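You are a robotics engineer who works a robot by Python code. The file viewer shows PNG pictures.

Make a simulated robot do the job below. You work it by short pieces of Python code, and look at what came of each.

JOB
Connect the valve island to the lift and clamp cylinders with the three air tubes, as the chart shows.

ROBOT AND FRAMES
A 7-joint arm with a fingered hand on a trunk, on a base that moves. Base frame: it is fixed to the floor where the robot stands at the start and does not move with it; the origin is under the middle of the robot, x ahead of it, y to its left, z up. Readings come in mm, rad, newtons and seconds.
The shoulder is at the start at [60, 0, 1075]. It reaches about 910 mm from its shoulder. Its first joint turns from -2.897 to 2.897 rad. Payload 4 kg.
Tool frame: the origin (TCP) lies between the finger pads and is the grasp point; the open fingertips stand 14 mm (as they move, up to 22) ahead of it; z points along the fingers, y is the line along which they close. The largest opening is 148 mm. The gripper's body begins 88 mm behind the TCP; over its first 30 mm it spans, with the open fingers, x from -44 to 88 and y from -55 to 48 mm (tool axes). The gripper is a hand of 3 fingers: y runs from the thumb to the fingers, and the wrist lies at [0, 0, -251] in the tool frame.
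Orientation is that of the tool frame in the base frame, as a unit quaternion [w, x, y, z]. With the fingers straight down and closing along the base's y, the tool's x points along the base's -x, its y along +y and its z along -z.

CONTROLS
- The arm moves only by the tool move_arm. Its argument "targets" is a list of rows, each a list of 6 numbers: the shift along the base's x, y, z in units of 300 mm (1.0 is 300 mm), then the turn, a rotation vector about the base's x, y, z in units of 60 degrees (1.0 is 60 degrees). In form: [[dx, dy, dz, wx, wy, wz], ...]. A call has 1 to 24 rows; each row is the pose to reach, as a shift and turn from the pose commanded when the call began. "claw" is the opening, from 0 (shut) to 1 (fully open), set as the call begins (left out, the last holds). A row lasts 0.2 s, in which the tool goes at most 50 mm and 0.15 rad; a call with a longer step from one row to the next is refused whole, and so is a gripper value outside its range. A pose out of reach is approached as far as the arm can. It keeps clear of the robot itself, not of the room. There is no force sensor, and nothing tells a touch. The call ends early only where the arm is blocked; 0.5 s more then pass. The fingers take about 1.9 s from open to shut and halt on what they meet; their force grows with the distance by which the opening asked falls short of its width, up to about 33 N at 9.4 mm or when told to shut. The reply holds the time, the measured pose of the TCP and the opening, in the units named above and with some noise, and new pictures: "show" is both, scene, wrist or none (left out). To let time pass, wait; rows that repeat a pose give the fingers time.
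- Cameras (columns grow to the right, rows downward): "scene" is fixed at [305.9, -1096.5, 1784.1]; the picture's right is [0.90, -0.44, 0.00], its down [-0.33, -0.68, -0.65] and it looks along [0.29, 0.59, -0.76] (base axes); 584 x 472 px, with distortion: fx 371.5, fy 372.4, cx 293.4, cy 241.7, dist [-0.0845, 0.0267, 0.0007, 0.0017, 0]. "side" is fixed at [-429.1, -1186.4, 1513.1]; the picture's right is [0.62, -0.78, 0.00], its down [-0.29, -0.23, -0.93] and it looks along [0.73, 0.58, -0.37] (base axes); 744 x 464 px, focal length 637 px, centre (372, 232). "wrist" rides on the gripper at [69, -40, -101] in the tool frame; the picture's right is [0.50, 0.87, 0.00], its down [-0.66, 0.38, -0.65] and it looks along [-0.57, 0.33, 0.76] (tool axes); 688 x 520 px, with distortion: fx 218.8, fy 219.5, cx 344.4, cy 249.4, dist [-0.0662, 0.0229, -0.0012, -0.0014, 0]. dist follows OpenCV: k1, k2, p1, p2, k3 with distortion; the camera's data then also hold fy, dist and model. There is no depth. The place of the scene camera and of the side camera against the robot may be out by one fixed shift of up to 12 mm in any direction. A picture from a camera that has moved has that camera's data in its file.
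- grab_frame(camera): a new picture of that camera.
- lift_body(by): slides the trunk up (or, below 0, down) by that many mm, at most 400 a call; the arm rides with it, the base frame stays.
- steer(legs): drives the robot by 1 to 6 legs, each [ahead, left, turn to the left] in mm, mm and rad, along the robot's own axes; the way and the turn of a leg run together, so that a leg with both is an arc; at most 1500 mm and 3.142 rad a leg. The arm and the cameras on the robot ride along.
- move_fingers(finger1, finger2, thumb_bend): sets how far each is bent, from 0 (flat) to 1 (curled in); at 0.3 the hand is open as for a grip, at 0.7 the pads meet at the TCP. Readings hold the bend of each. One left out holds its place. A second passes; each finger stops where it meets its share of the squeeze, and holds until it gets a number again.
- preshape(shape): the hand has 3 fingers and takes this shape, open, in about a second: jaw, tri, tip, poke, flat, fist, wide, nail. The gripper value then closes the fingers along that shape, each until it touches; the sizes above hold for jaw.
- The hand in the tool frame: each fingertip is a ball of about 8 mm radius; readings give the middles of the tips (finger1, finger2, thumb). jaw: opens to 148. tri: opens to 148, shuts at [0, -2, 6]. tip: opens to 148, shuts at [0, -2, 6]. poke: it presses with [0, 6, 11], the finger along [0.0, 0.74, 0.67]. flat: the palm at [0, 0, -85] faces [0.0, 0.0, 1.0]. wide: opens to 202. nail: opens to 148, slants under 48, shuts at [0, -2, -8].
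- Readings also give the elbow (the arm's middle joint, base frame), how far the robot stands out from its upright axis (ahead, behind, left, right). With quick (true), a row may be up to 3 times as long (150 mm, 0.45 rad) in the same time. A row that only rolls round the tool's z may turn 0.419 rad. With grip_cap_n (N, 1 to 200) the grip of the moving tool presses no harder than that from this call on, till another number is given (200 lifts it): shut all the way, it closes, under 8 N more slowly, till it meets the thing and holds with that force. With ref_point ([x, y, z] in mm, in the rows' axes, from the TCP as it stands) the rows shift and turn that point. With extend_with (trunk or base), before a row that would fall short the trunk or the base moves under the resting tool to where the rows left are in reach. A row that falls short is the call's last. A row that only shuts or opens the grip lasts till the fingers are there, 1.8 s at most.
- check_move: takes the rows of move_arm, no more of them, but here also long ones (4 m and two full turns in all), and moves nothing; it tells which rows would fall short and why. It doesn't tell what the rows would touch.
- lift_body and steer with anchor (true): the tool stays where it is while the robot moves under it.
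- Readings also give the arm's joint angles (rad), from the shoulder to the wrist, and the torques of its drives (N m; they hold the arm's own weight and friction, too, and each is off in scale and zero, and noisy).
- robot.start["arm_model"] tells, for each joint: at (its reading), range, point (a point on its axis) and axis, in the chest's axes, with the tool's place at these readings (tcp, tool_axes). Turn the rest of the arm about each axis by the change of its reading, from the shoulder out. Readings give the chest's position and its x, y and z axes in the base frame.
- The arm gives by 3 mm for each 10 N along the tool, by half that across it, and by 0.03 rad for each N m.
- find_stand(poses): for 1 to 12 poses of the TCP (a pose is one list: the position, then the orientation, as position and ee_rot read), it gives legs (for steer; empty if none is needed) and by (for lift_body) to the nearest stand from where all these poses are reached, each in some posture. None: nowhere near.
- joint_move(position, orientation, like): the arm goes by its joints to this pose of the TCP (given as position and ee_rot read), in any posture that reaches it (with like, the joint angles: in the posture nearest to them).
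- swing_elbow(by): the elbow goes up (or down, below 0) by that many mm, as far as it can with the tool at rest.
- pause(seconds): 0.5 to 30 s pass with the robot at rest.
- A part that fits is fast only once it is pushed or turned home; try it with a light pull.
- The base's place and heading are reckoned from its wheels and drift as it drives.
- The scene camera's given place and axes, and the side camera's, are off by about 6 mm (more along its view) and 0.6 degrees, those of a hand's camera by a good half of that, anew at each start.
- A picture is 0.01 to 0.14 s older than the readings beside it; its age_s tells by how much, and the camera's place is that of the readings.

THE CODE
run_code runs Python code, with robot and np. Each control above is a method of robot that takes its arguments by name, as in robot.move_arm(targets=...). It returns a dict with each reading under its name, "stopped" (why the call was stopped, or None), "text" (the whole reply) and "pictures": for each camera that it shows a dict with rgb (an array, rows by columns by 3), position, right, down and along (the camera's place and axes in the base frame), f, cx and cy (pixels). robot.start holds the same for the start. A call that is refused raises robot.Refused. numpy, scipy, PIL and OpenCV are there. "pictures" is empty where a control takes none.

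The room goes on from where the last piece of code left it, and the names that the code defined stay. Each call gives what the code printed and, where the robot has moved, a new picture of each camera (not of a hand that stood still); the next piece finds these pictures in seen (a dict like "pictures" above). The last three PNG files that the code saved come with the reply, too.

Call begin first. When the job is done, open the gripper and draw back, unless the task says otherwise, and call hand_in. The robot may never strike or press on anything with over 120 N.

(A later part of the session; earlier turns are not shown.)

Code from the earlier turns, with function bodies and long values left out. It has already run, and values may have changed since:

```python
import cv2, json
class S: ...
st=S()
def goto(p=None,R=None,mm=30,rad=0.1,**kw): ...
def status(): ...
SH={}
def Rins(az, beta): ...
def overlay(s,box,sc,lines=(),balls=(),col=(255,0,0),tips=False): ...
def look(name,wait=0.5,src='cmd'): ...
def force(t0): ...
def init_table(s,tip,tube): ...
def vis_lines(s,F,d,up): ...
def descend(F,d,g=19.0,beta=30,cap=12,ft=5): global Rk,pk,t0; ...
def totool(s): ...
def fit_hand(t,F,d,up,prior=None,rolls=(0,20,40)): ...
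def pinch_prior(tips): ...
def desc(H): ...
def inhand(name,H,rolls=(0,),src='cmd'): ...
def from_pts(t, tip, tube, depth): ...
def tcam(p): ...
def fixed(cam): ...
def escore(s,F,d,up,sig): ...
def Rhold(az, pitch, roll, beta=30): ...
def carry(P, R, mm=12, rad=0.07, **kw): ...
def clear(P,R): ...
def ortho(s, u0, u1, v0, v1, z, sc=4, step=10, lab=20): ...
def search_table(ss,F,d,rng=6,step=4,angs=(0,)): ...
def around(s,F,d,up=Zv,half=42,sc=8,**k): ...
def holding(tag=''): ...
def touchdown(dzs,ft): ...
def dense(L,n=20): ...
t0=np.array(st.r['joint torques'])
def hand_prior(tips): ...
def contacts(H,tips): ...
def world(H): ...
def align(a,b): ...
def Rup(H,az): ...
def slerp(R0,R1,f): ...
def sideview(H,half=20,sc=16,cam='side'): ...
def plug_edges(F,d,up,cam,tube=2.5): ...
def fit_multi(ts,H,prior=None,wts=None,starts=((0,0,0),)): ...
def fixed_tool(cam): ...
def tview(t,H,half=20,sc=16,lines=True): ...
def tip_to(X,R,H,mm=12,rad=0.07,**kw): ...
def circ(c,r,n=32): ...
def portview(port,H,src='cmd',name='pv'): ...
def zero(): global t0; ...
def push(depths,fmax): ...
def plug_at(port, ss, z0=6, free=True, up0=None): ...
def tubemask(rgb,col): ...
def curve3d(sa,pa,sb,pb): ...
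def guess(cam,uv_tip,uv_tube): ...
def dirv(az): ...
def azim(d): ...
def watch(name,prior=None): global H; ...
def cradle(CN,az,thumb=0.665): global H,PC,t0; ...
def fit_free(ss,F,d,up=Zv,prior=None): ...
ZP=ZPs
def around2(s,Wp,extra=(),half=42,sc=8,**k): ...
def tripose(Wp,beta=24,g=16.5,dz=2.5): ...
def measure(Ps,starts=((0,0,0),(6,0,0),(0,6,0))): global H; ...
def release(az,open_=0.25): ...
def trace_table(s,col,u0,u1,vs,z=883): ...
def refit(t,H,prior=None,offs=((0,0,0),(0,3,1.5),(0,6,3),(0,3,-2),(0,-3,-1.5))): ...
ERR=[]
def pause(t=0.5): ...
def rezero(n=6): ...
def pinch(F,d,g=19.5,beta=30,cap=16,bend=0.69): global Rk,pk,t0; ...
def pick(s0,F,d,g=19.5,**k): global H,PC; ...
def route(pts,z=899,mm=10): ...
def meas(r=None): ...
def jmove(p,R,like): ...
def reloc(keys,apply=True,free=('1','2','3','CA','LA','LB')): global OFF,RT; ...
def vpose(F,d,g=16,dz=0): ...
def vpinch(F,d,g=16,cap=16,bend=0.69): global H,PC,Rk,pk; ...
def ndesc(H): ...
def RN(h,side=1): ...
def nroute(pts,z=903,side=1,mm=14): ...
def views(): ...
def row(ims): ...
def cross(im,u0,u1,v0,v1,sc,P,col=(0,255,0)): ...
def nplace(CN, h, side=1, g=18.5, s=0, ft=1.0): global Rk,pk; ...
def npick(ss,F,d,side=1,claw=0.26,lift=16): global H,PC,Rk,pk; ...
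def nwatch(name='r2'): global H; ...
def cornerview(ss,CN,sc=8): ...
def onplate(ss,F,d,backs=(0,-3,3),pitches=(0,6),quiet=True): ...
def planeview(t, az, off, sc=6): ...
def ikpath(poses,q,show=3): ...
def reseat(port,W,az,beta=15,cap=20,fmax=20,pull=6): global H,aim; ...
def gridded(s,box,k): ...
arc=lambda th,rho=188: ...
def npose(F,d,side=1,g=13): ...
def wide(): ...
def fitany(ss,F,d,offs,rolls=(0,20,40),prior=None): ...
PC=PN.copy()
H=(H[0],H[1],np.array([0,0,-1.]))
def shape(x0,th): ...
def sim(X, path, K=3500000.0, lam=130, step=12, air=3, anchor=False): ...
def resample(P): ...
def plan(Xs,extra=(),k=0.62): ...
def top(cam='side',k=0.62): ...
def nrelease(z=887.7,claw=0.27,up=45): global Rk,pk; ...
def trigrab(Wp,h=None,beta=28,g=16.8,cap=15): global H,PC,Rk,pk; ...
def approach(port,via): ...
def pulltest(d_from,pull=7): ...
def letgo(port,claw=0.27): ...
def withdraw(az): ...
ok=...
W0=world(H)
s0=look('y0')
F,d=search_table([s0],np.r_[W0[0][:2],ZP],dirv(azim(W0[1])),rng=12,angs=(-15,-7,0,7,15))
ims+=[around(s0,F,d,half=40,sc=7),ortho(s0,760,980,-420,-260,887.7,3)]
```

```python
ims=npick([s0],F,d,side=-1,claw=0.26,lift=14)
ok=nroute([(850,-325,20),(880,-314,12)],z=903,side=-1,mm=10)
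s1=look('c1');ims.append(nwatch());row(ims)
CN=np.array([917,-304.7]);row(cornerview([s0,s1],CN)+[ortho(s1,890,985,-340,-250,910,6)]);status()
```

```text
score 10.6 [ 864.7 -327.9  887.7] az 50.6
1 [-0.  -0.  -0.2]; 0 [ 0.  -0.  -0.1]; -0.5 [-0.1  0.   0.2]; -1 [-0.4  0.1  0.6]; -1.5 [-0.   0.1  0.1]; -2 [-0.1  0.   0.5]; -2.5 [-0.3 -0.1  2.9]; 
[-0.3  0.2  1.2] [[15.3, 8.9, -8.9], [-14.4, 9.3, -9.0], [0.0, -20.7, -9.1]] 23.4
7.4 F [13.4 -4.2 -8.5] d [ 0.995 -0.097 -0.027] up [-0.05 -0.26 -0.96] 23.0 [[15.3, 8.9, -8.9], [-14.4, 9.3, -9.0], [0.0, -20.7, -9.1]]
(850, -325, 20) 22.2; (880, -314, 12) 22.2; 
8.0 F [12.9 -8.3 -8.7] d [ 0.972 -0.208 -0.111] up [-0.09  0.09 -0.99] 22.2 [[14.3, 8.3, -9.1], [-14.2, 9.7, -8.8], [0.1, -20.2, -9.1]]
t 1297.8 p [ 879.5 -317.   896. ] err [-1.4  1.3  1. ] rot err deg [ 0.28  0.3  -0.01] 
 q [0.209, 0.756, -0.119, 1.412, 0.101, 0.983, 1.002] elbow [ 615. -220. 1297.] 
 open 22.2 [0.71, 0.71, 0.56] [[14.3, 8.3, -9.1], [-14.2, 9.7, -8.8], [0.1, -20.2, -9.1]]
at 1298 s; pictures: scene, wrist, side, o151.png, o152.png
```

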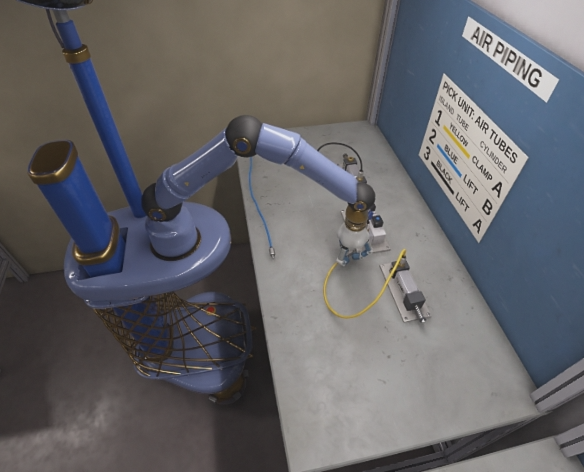

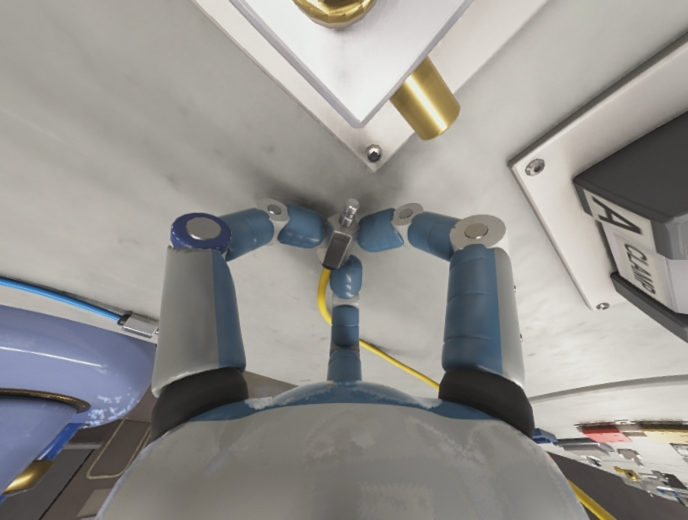

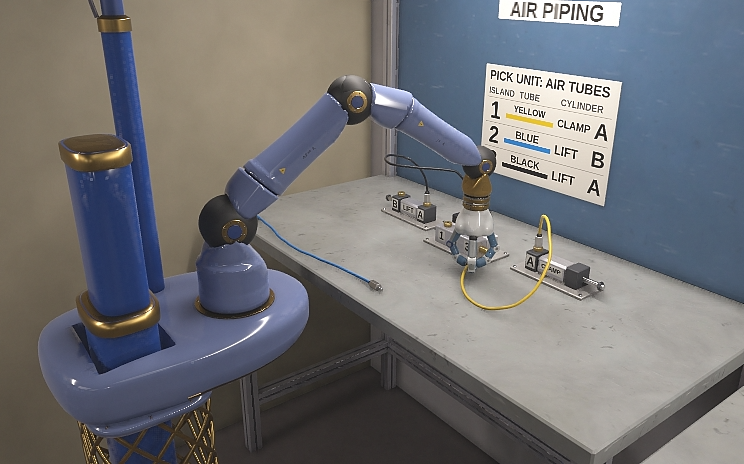

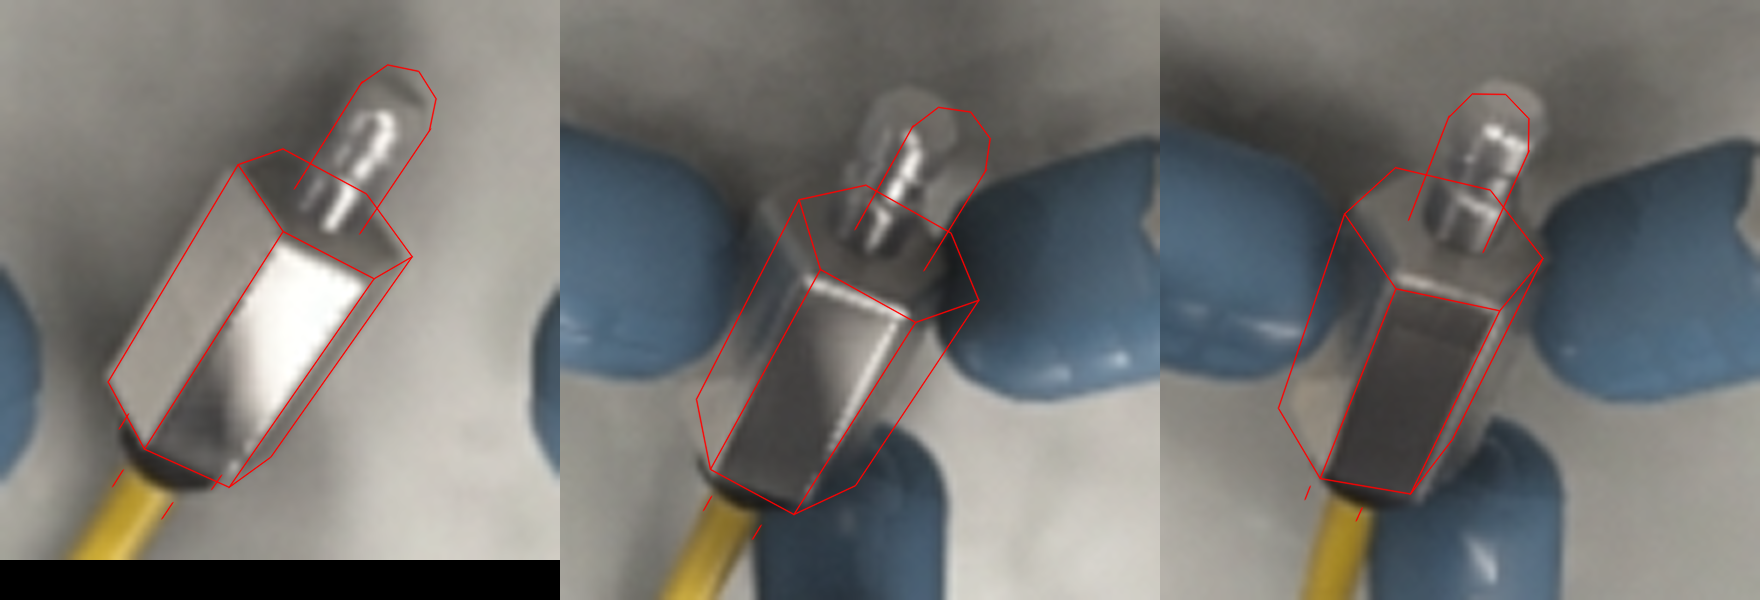

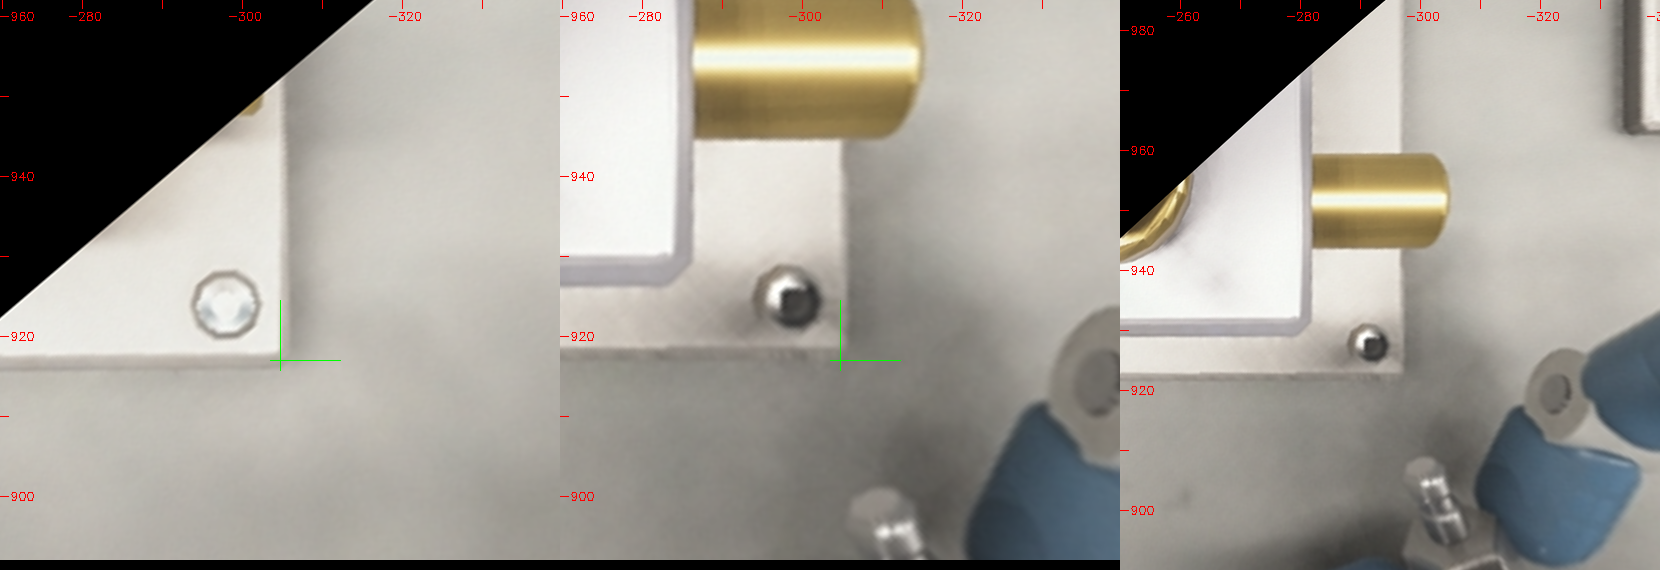

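```python
import inspect
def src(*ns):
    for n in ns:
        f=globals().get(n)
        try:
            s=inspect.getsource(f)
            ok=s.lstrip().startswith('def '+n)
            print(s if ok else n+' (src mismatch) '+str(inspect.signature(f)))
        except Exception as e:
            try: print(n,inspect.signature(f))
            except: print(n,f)
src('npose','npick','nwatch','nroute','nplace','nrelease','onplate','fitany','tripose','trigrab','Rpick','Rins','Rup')
```

```text
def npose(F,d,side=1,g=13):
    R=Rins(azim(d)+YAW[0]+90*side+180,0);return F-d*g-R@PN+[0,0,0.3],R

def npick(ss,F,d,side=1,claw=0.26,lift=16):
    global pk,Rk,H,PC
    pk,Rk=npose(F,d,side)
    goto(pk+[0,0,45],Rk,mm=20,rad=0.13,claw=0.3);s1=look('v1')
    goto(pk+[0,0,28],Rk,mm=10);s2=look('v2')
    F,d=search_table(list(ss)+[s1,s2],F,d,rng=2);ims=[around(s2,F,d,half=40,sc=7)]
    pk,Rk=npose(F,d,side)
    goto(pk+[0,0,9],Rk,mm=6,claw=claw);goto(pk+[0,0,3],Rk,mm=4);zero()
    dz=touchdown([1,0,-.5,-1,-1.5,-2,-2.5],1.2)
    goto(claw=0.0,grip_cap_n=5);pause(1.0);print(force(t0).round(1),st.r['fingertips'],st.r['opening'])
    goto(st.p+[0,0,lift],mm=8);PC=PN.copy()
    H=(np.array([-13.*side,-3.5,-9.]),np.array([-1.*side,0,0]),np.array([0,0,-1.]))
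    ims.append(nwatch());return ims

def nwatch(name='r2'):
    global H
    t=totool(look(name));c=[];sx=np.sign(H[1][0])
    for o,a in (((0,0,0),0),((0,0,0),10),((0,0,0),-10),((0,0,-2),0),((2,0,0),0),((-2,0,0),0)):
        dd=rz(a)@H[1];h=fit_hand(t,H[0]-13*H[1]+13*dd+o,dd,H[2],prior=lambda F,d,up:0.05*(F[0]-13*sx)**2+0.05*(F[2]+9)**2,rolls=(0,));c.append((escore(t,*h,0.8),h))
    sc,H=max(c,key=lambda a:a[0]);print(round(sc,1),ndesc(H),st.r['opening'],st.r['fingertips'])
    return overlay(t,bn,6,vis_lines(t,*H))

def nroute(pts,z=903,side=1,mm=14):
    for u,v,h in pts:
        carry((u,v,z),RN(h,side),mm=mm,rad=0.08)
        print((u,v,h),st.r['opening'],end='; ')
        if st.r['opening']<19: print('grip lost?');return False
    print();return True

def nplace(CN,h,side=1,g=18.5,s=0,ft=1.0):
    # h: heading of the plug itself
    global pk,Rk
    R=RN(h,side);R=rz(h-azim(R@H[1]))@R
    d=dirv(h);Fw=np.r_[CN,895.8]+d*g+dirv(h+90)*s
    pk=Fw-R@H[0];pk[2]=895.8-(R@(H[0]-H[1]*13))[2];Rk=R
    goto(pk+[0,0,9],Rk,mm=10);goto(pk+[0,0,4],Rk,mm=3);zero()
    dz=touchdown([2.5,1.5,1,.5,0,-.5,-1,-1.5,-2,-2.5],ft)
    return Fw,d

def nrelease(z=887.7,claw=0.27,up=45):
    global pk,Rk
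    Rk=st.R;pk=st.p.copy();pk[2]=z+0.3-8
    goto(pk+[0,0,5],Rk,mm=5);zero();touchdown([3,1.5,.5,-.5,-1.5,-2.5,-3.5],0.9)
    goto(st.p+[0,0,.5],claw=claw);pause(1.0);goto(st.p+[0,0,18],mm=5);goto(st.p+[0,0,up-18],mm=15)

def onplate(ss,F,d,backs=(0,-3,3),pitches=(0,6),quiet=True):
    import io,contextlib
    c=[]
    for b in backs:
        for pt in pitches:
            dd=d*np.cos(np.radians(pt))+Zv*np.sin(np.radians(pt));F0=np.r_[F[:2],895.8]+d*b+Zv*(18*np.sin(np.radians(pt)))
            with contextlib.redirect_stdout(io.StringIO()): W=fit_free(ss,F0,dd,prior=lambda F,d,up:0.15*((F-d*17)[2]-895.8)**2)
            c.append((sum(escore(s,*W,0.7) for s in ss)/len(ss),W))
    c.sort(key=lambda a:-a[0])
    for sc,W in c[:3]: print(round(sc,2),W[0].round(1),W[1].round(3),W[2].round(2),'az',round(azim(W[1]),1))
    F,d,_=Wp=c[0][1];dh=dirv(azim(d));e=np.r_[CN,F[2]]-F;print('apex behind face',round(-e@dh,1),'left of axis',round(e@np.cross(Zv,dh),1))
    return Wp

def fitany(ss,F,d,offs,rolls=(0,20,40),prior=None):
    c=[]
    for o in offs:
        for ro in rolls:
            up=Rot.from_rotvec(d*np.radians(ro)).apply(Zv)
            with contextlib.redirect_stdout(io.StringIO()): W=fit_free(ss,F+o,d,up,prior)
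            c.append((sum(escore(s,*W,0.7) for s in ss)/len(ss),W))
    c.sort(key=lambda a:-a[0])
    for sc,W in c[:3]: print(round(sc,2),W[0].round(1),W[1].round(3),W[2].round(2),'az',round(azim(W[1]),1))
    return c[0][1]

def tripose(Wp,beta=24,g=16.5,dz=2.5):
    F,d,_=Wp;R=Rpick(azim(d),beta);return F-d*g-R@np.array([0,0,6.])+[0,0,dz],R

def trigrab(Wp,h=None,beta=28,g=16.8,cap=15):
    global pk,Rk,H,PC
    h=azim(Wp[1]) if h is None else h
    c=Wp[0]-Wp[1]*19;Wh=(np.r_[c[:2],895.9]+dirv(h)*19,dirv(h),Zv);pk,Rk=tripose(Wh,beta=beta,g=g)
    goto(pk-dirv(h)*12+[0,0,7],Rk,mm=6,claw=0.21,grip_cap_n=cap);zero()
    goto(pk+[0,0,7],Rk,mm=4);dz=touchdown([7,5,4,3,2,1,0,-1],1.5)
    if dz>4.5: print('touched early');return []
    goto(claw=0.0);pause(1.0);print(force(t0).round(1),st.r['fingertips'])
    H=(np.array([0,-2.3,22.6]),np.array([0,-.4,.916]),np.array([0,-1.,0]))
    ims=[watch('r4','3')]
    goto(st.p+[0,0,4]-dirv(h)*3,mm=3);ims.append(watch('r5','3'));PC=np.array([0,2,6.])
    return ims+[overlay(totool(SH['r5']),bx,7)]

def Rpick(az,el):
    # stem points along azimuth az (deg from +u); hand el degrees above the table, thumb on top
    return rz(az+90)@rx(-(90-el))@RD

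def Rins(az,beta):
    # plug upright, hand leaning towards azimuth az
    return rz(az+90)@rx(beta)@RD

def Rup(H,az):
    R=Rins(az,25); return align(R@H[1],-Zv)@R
at 1298 s; pictures: none, as the robot has not moved
```

```python
status();print(CN,H,PC)
im=nwatch()
s=SH['r2']
row([im,cv2.resize(s['rgb'],None,fx=1.5,fy=1.5)])
row(wide())
row([top('scene'),top('side')])
```

```text
t 1297.8 p [ 879.5 -317.   896. ] err [-1.4  1.3  1. ] rot err deg [ 0.28  0.3  -0.01] 
 q [0.209, 0.756, -0.119, 1.412, 0.101, 0.983, 1.002] elbow [ 615. -220. 1297.] 
 open 22.2 [0.71, 0.71, 0.56] [[14.3, 8.3, -9.1], [-14.2, 9.7, -8.8], [0.1, -20.2, -9.1]]
[ 917.  -304.7] (array([12.87441988, -8.31133736, -8.72529004]), array([ 0.97186756, -0.20793586, -0.11061702]), array([-0.09373825,  0.08937445, -0.9915772 ])) [ 0.  -4.3 -8. ]
8.0 F [12.3 -7.9 -8.1] d [ 0.971 -0.208 -0.114] up [-0.1   0.06 -0.99] 22.2 [[14.3, 8.3, -9.1], [-14.2, 9.7, -8.8], [0.1, -20.2, -9.1]]
at 1298 s; pictures: scene, wrist, side, o153.png, o154.png, o155.png
```

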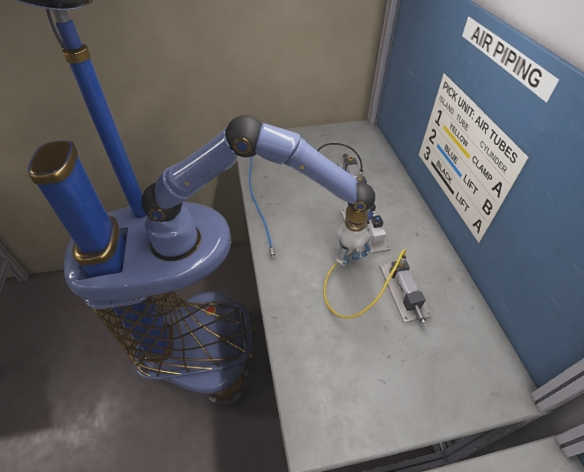

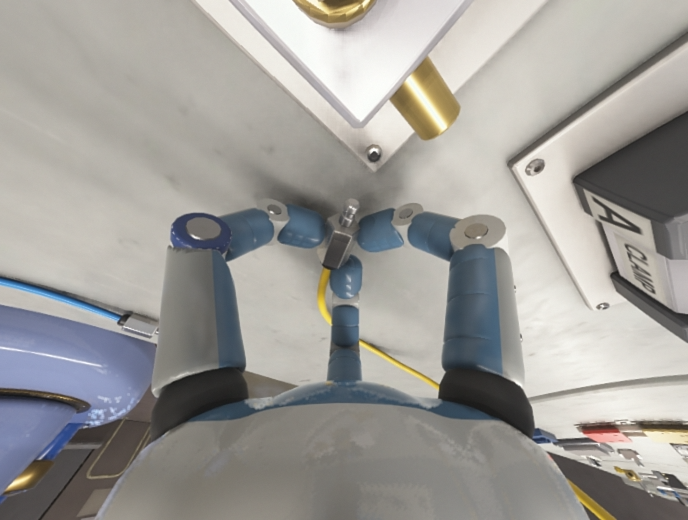

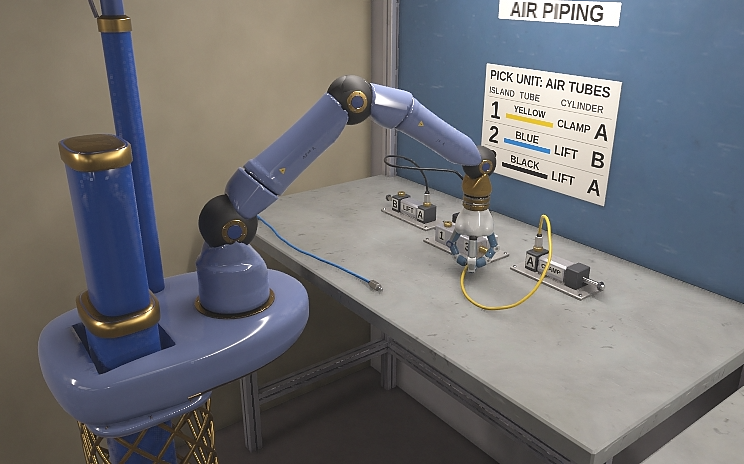

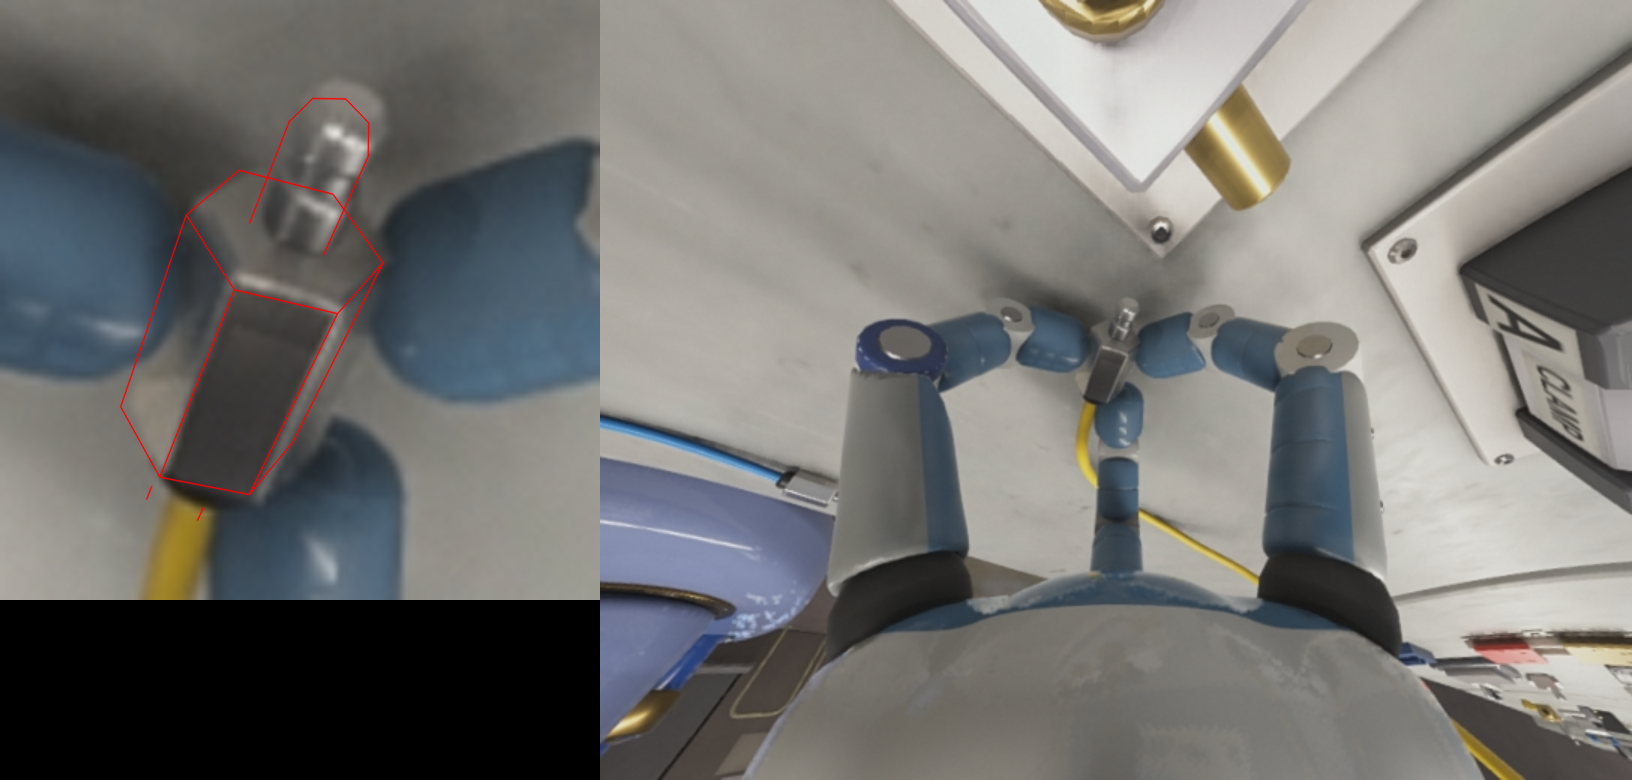

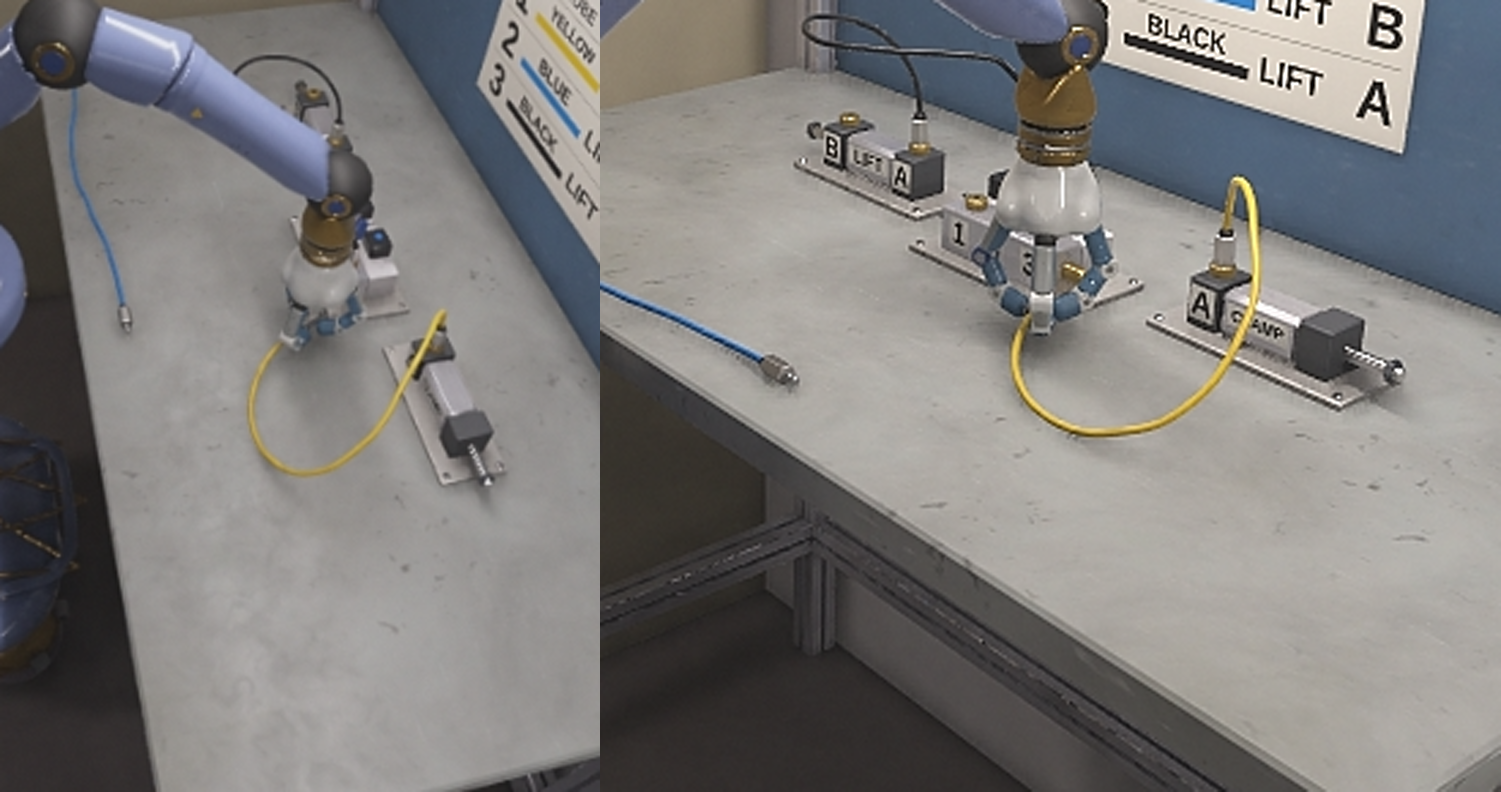

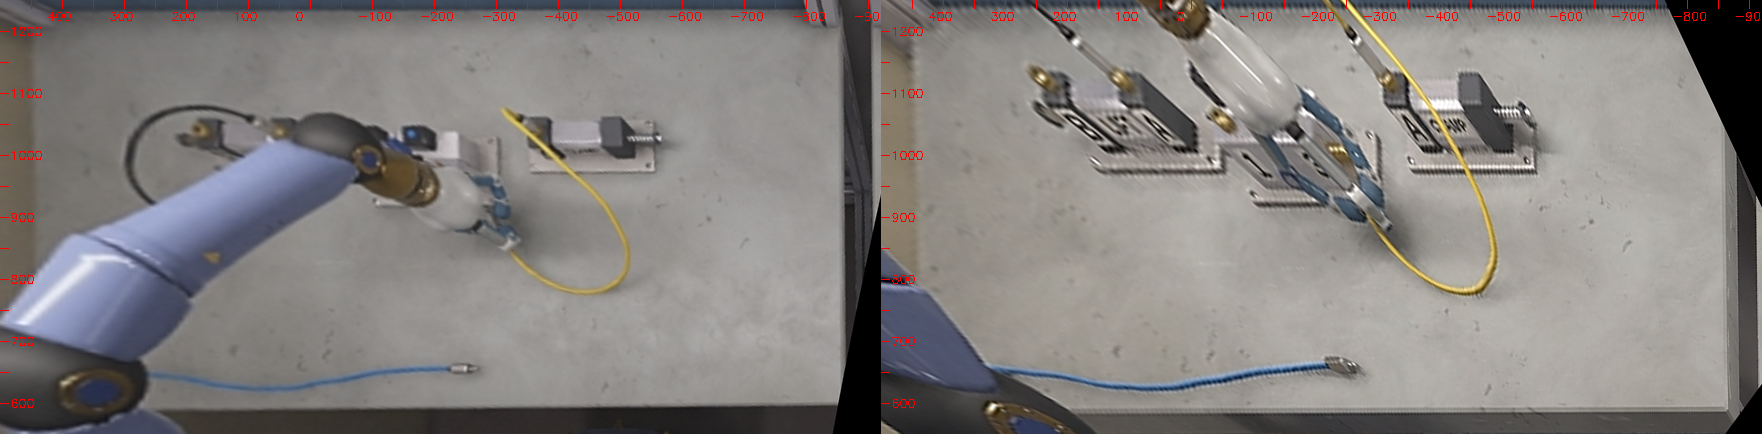

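```python
CN=np.array([917,-305.3])
def ncorner(CN,hh,side,g,s):
    R=RN(hh,side);h=azim(R@H[1]);d=dirv(h);Fw=np.r_[CN,895.8]+d*g+dirv(h+90)*s
    pk=Fw-R@H[0];pk[2]=895.8-(R@(H[0]-H[1]*13))[2]
    return pk,R,Fw,d
pk,Rk,Fw,d=ncorner(CN,11,-1,19,2);print(pk,Fw,azim(d))
goto(pk-d*22+[0,0,4],Rk,mm=6);zero()
goto(pk-d*8+[0,0,3],Rk,mm=4);pause();print(force(t0).round(1))
im=nwatch();s=SH['r2']
Wn=(st.p+st.R@H[0],st.R@H[1],st.R@H[2])
row([im,overlay(s,(270,60,470,280),4),views()[1]])
```

```text
[ 923.15783842 -306.09799101  889.21536284] [ 933.69118036 -296.004598    895.8       ] 23.104647039587977
[-0.1  0.1 -0.5]
9.1 F [13.  -8.  -8.5] d [ 0.966 -0.23  -0.115] up [-0.12  0.01 -0.99] 22.2 [[14.3, 8.3, -9.1], [-14.2, 9.7, -8.8], [0.1, -20.2, -9.1]]
at 1303 s; pictures: scene, wrist, side, o156.png
```

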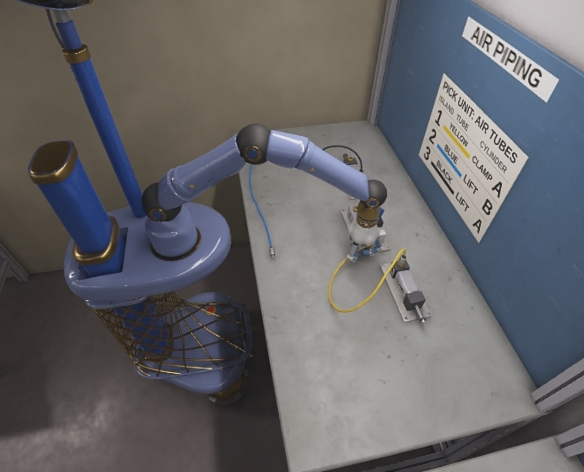

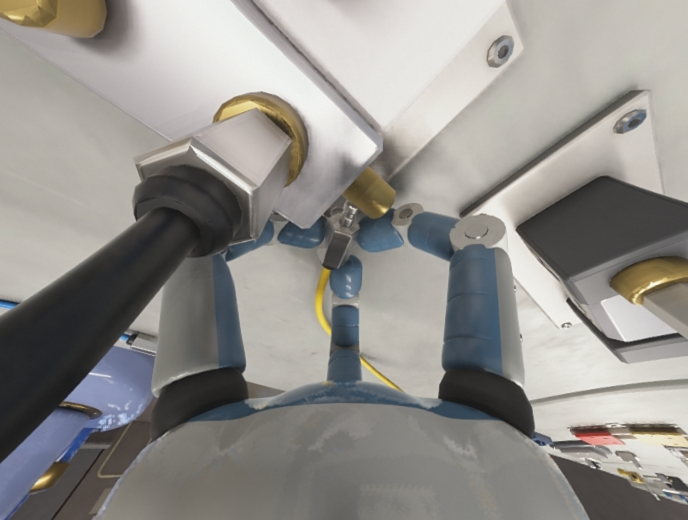

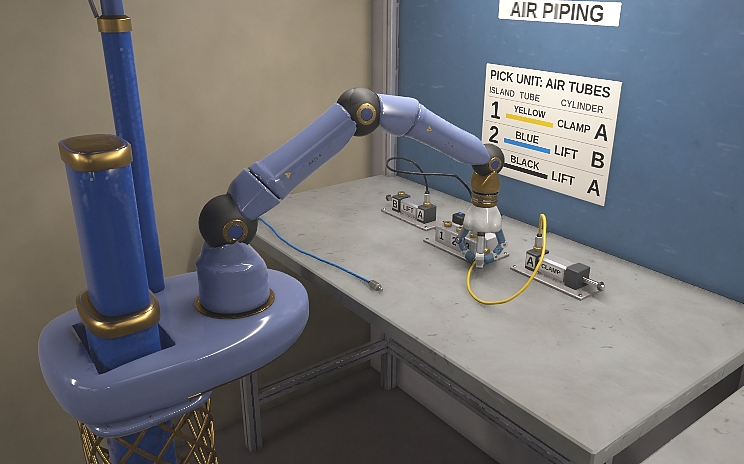

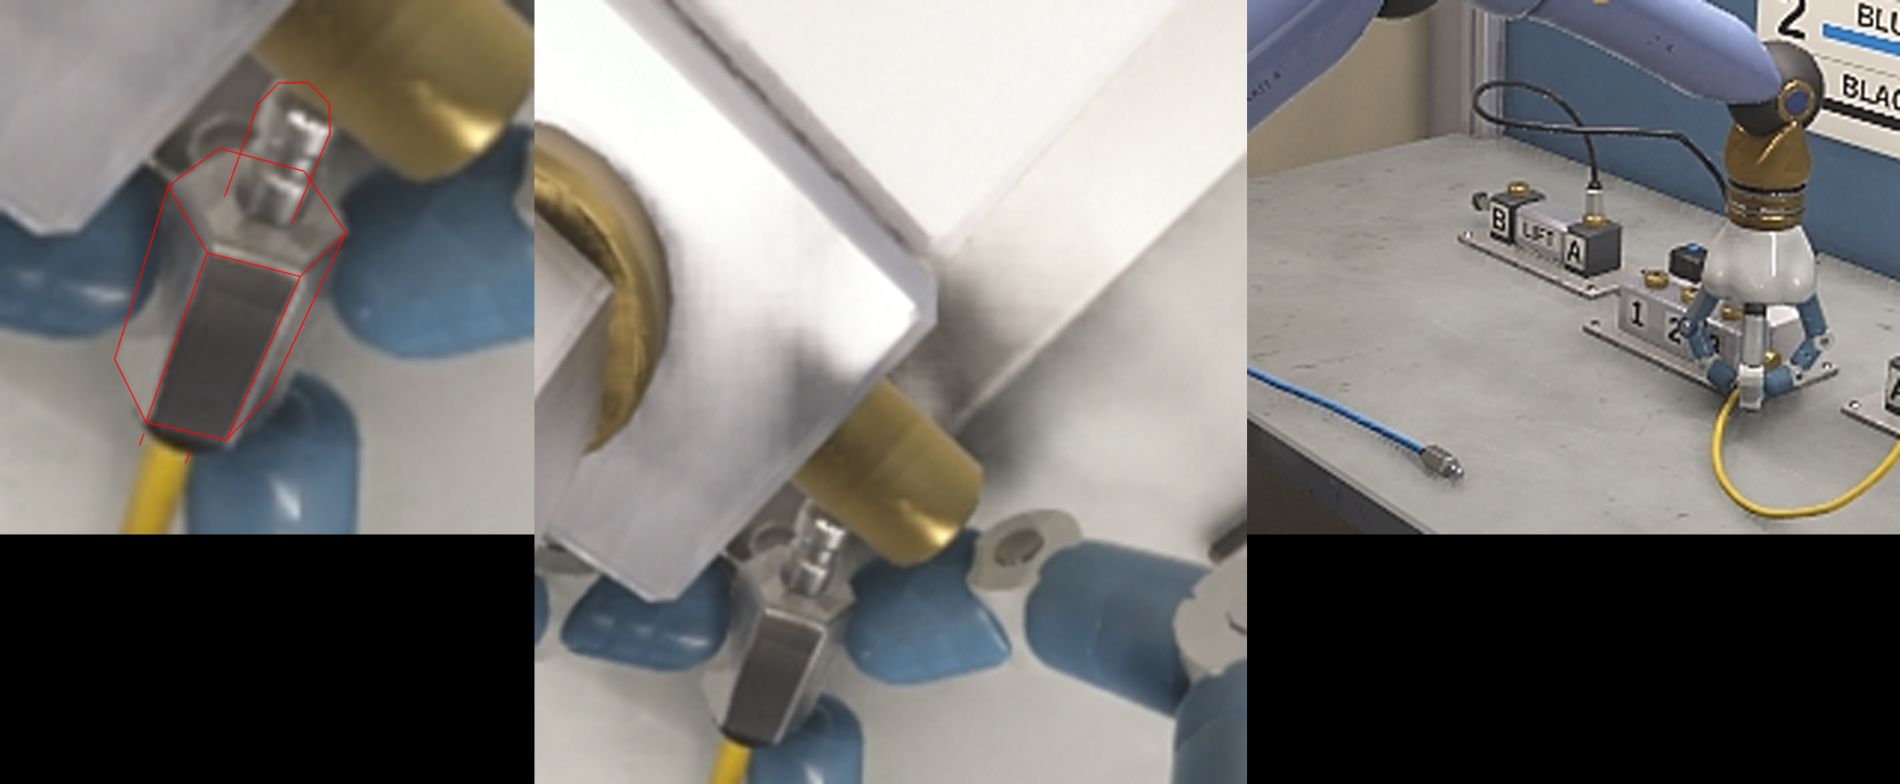

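```python
print(SH['r2']['position'].round(1))
pk,Rk,Fw,d=ncorner(CN,11,-1,18.5,2);print(pk,Fw,azim(d))
for b,z in ((6,2),(4,1.5),(2,1.5),(0,1.5)):
    goto(pk-d*b+[0,0,z],Rk,mm=3);pause();f=force(t0);print(b,f.round(1),st.r['opening'])
    if np.linalg.norm(f)>2: break
im=nwatch();s=SH['r2']
row([im,overlay(s,(270,130,420,290),5)])
```

```text
[ 975.7 -256.6  995.2]
[ 921.75734912 -306.15830865  888.78400677] [ 933.02402313 -295.84057704  895.8       ] 24.384350704363957
6 [-0.1 -0.1 -0.4] 22.2
4 [-0.1 -0.1 -0.7] 22.2
2 [ 0.  -0.1 -0.9] 22.2
0 [-0.4 -0.1 -1.1] 22.1
8.9 F [12.7 -6.5 -7.7] d [ 0.976 -0.207 -0.072] up [-0.11 -0.18 -0.98] 22.1 [[14.3, 8.7, -8.4], [-14.2, 9.7, -8.8], [0.1, -20.7, -8.4]]
at 1307 s; pictures: scene, wrist, side, o157.png
```

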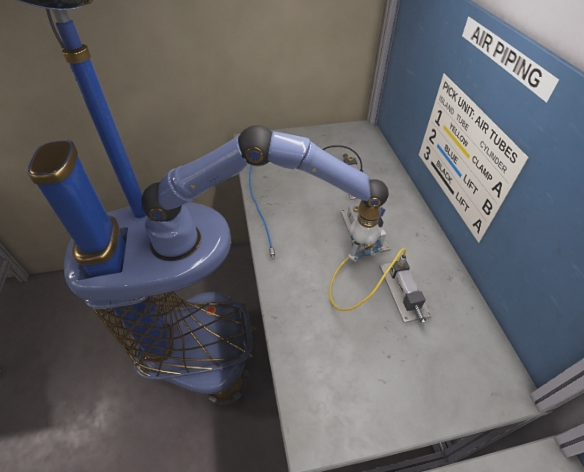

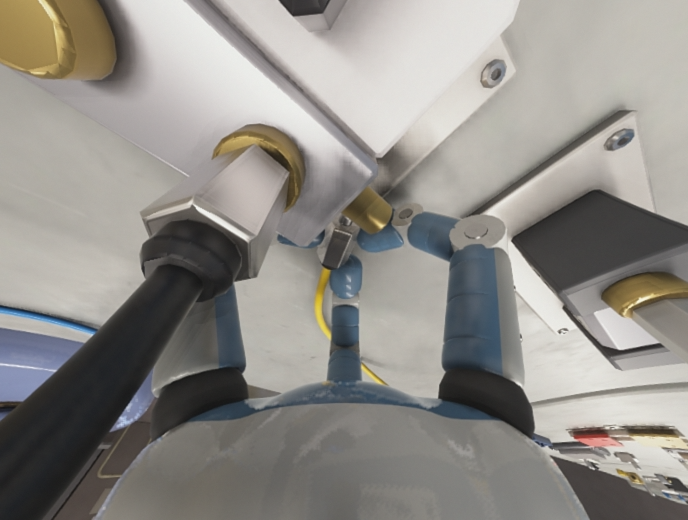

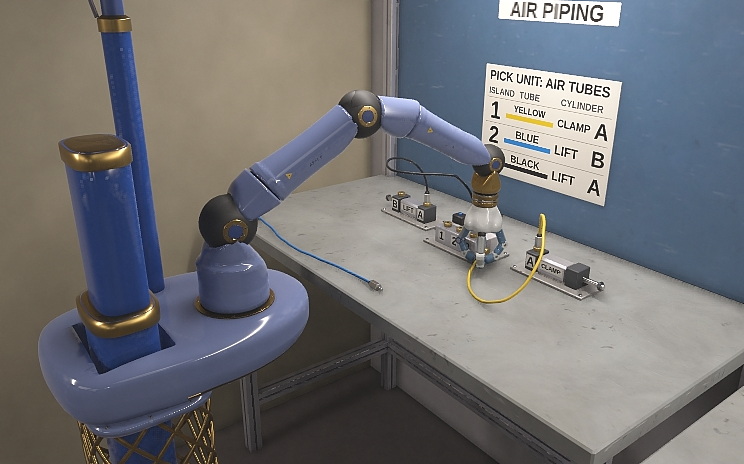

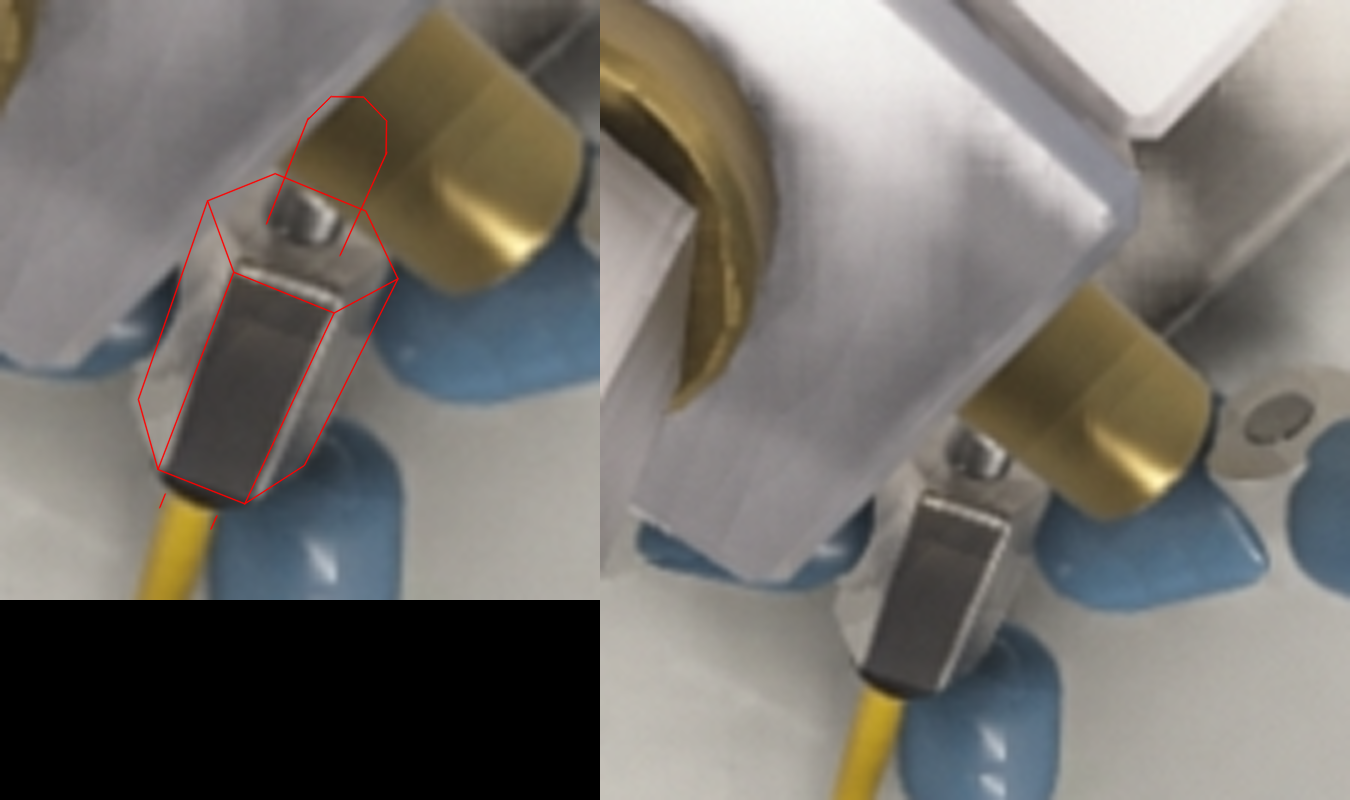

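```python
dz=touchdown([1,.5,0,-.5,-1,-1.5,-2,-2.5],0.6)
im=nwatch();s=SH['r2'];status()
row([im,overlay(s,(270,130,420,290),5)])
```

```text
1 [-0.4 -0.1 -1. ]; 0.5 [-0.2 -0.1 -1.1]; 0 [ 0.  -0.  -0.9]; -0.5 [ 0.  -0.1 -0.9]; -1 [ 0.  -0.  -0.7]; -1.5 [ 0.  -0.  -0.8]; -2 [ 0.  -0.1 -0.9]; -2.5 [-0.  -0.  -0.9]; 
8.3 F [12.1 -5.5 -7.7] d [ 0.985 -0.171 -0.026] up [-0.07 -0.25 -0.96] 22.1 [[14.6, 8.3, -10.8], [-14.2, 9.7, -8.8], [0.1, -20.7, -8.4]]
t 1315.5 p [ 921.3 -305.2  887. ] err [-0.4  0.9  0.7] rot err deg [0.17 0.27 0.07] 
 q [0.178, 0.881, -0.12, 1.201, 0.112, 1.072, 1.063] elbow [ 640. -218. 1264.] 
 open 22.1 [0.71, 0.71, 0.56] [[14.6, 8.3, -10.8], [-14.2, 9.7, -8.8], [0.1, -20.7, -8.4]]
at 1316 s; pictures: scene, wrist, side, o158.png
```

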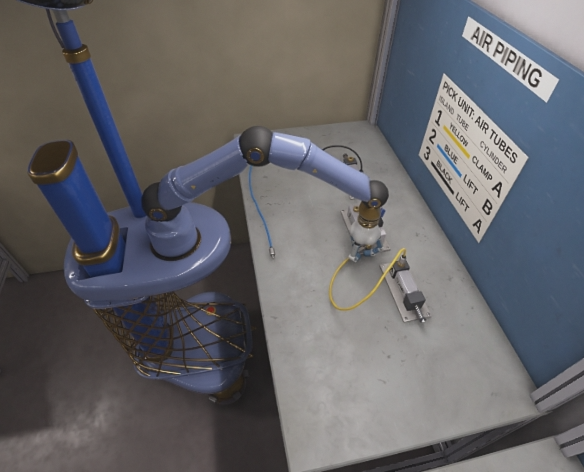

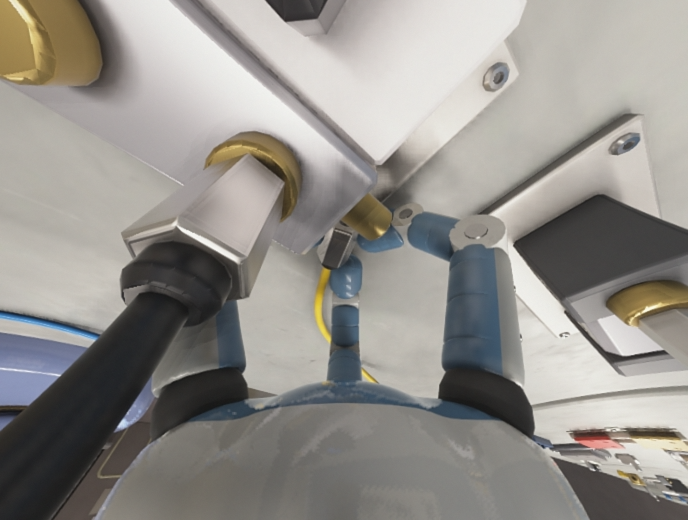

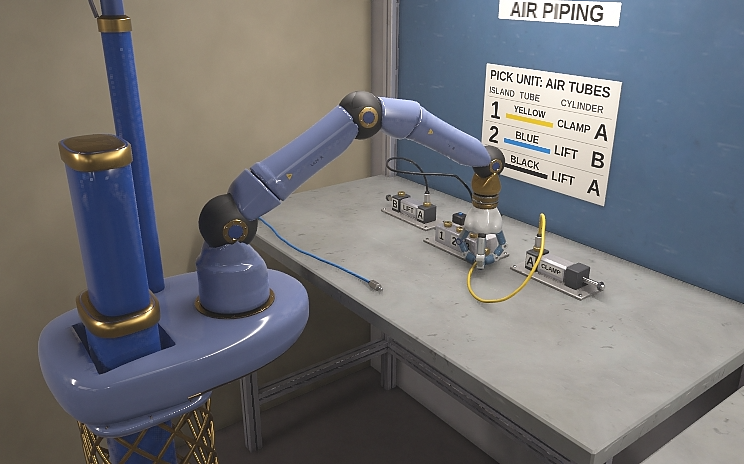

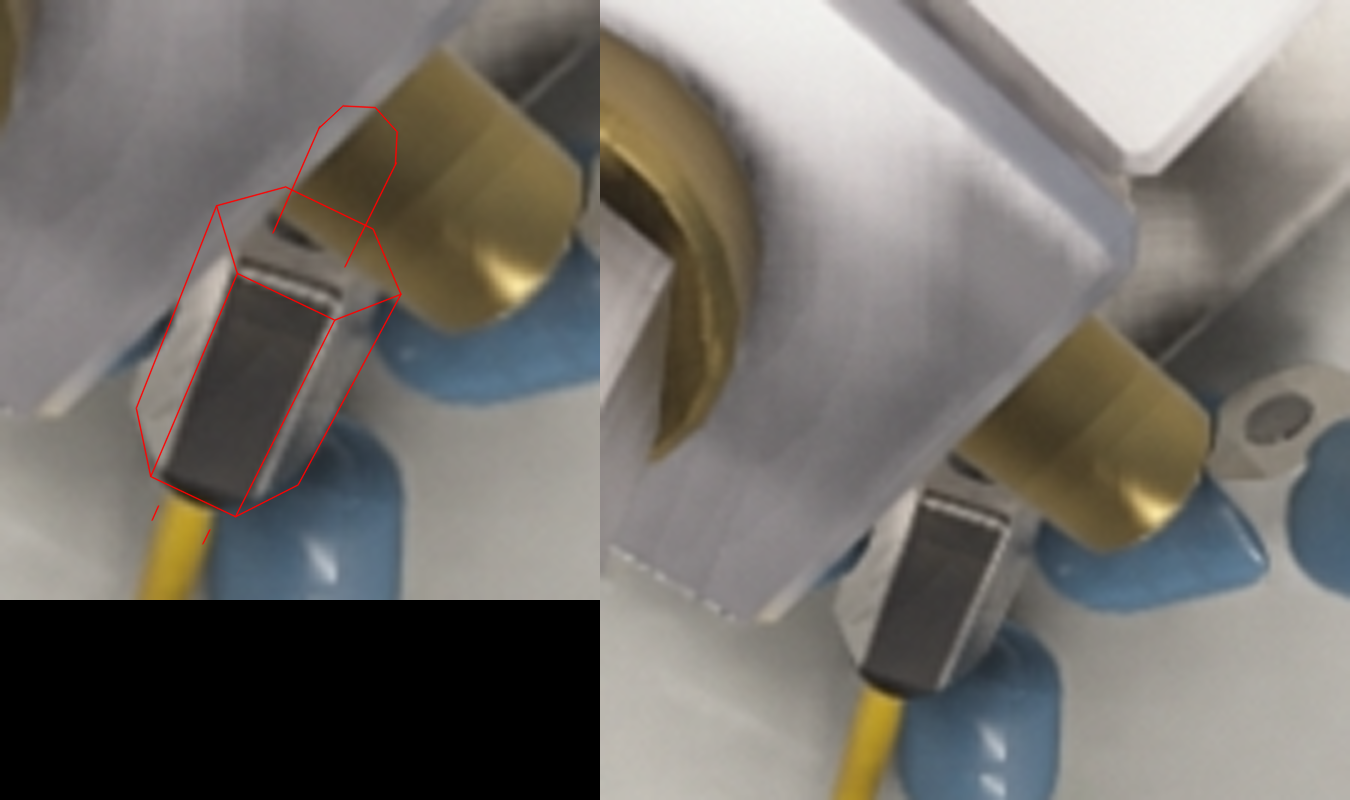

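```python
dz=touchdown([-3,-3.5,-4,-4.5,-5],-0.2)
s=look('r2');status()
row([overlay(s,(270,130,420,290),5)])
```

```text
-3 [ 0.1 -0.1 -1. ]; -3.5 [-0.1 -0.2 -0.1]; 
t 1318.2 p [ 922.9 -305.   886.7] err [1.1 1.1 1.4] rot err deg [0.17 0.27 0.07] 
 q [0.178, 0.883, -0.12, 1.199, 0.112, 1.072, 1.063] elbow [ 640. -217. 1265.] 
 open 22.1 [0.71, 0.71, 0.56] [[14.2, 9.7, -10.1], [-14.2, 9.7, -8.8], [0.3, -19.8, -9.3]]
at 1318 s; pictures: scene, wrist, side, o159.png
```

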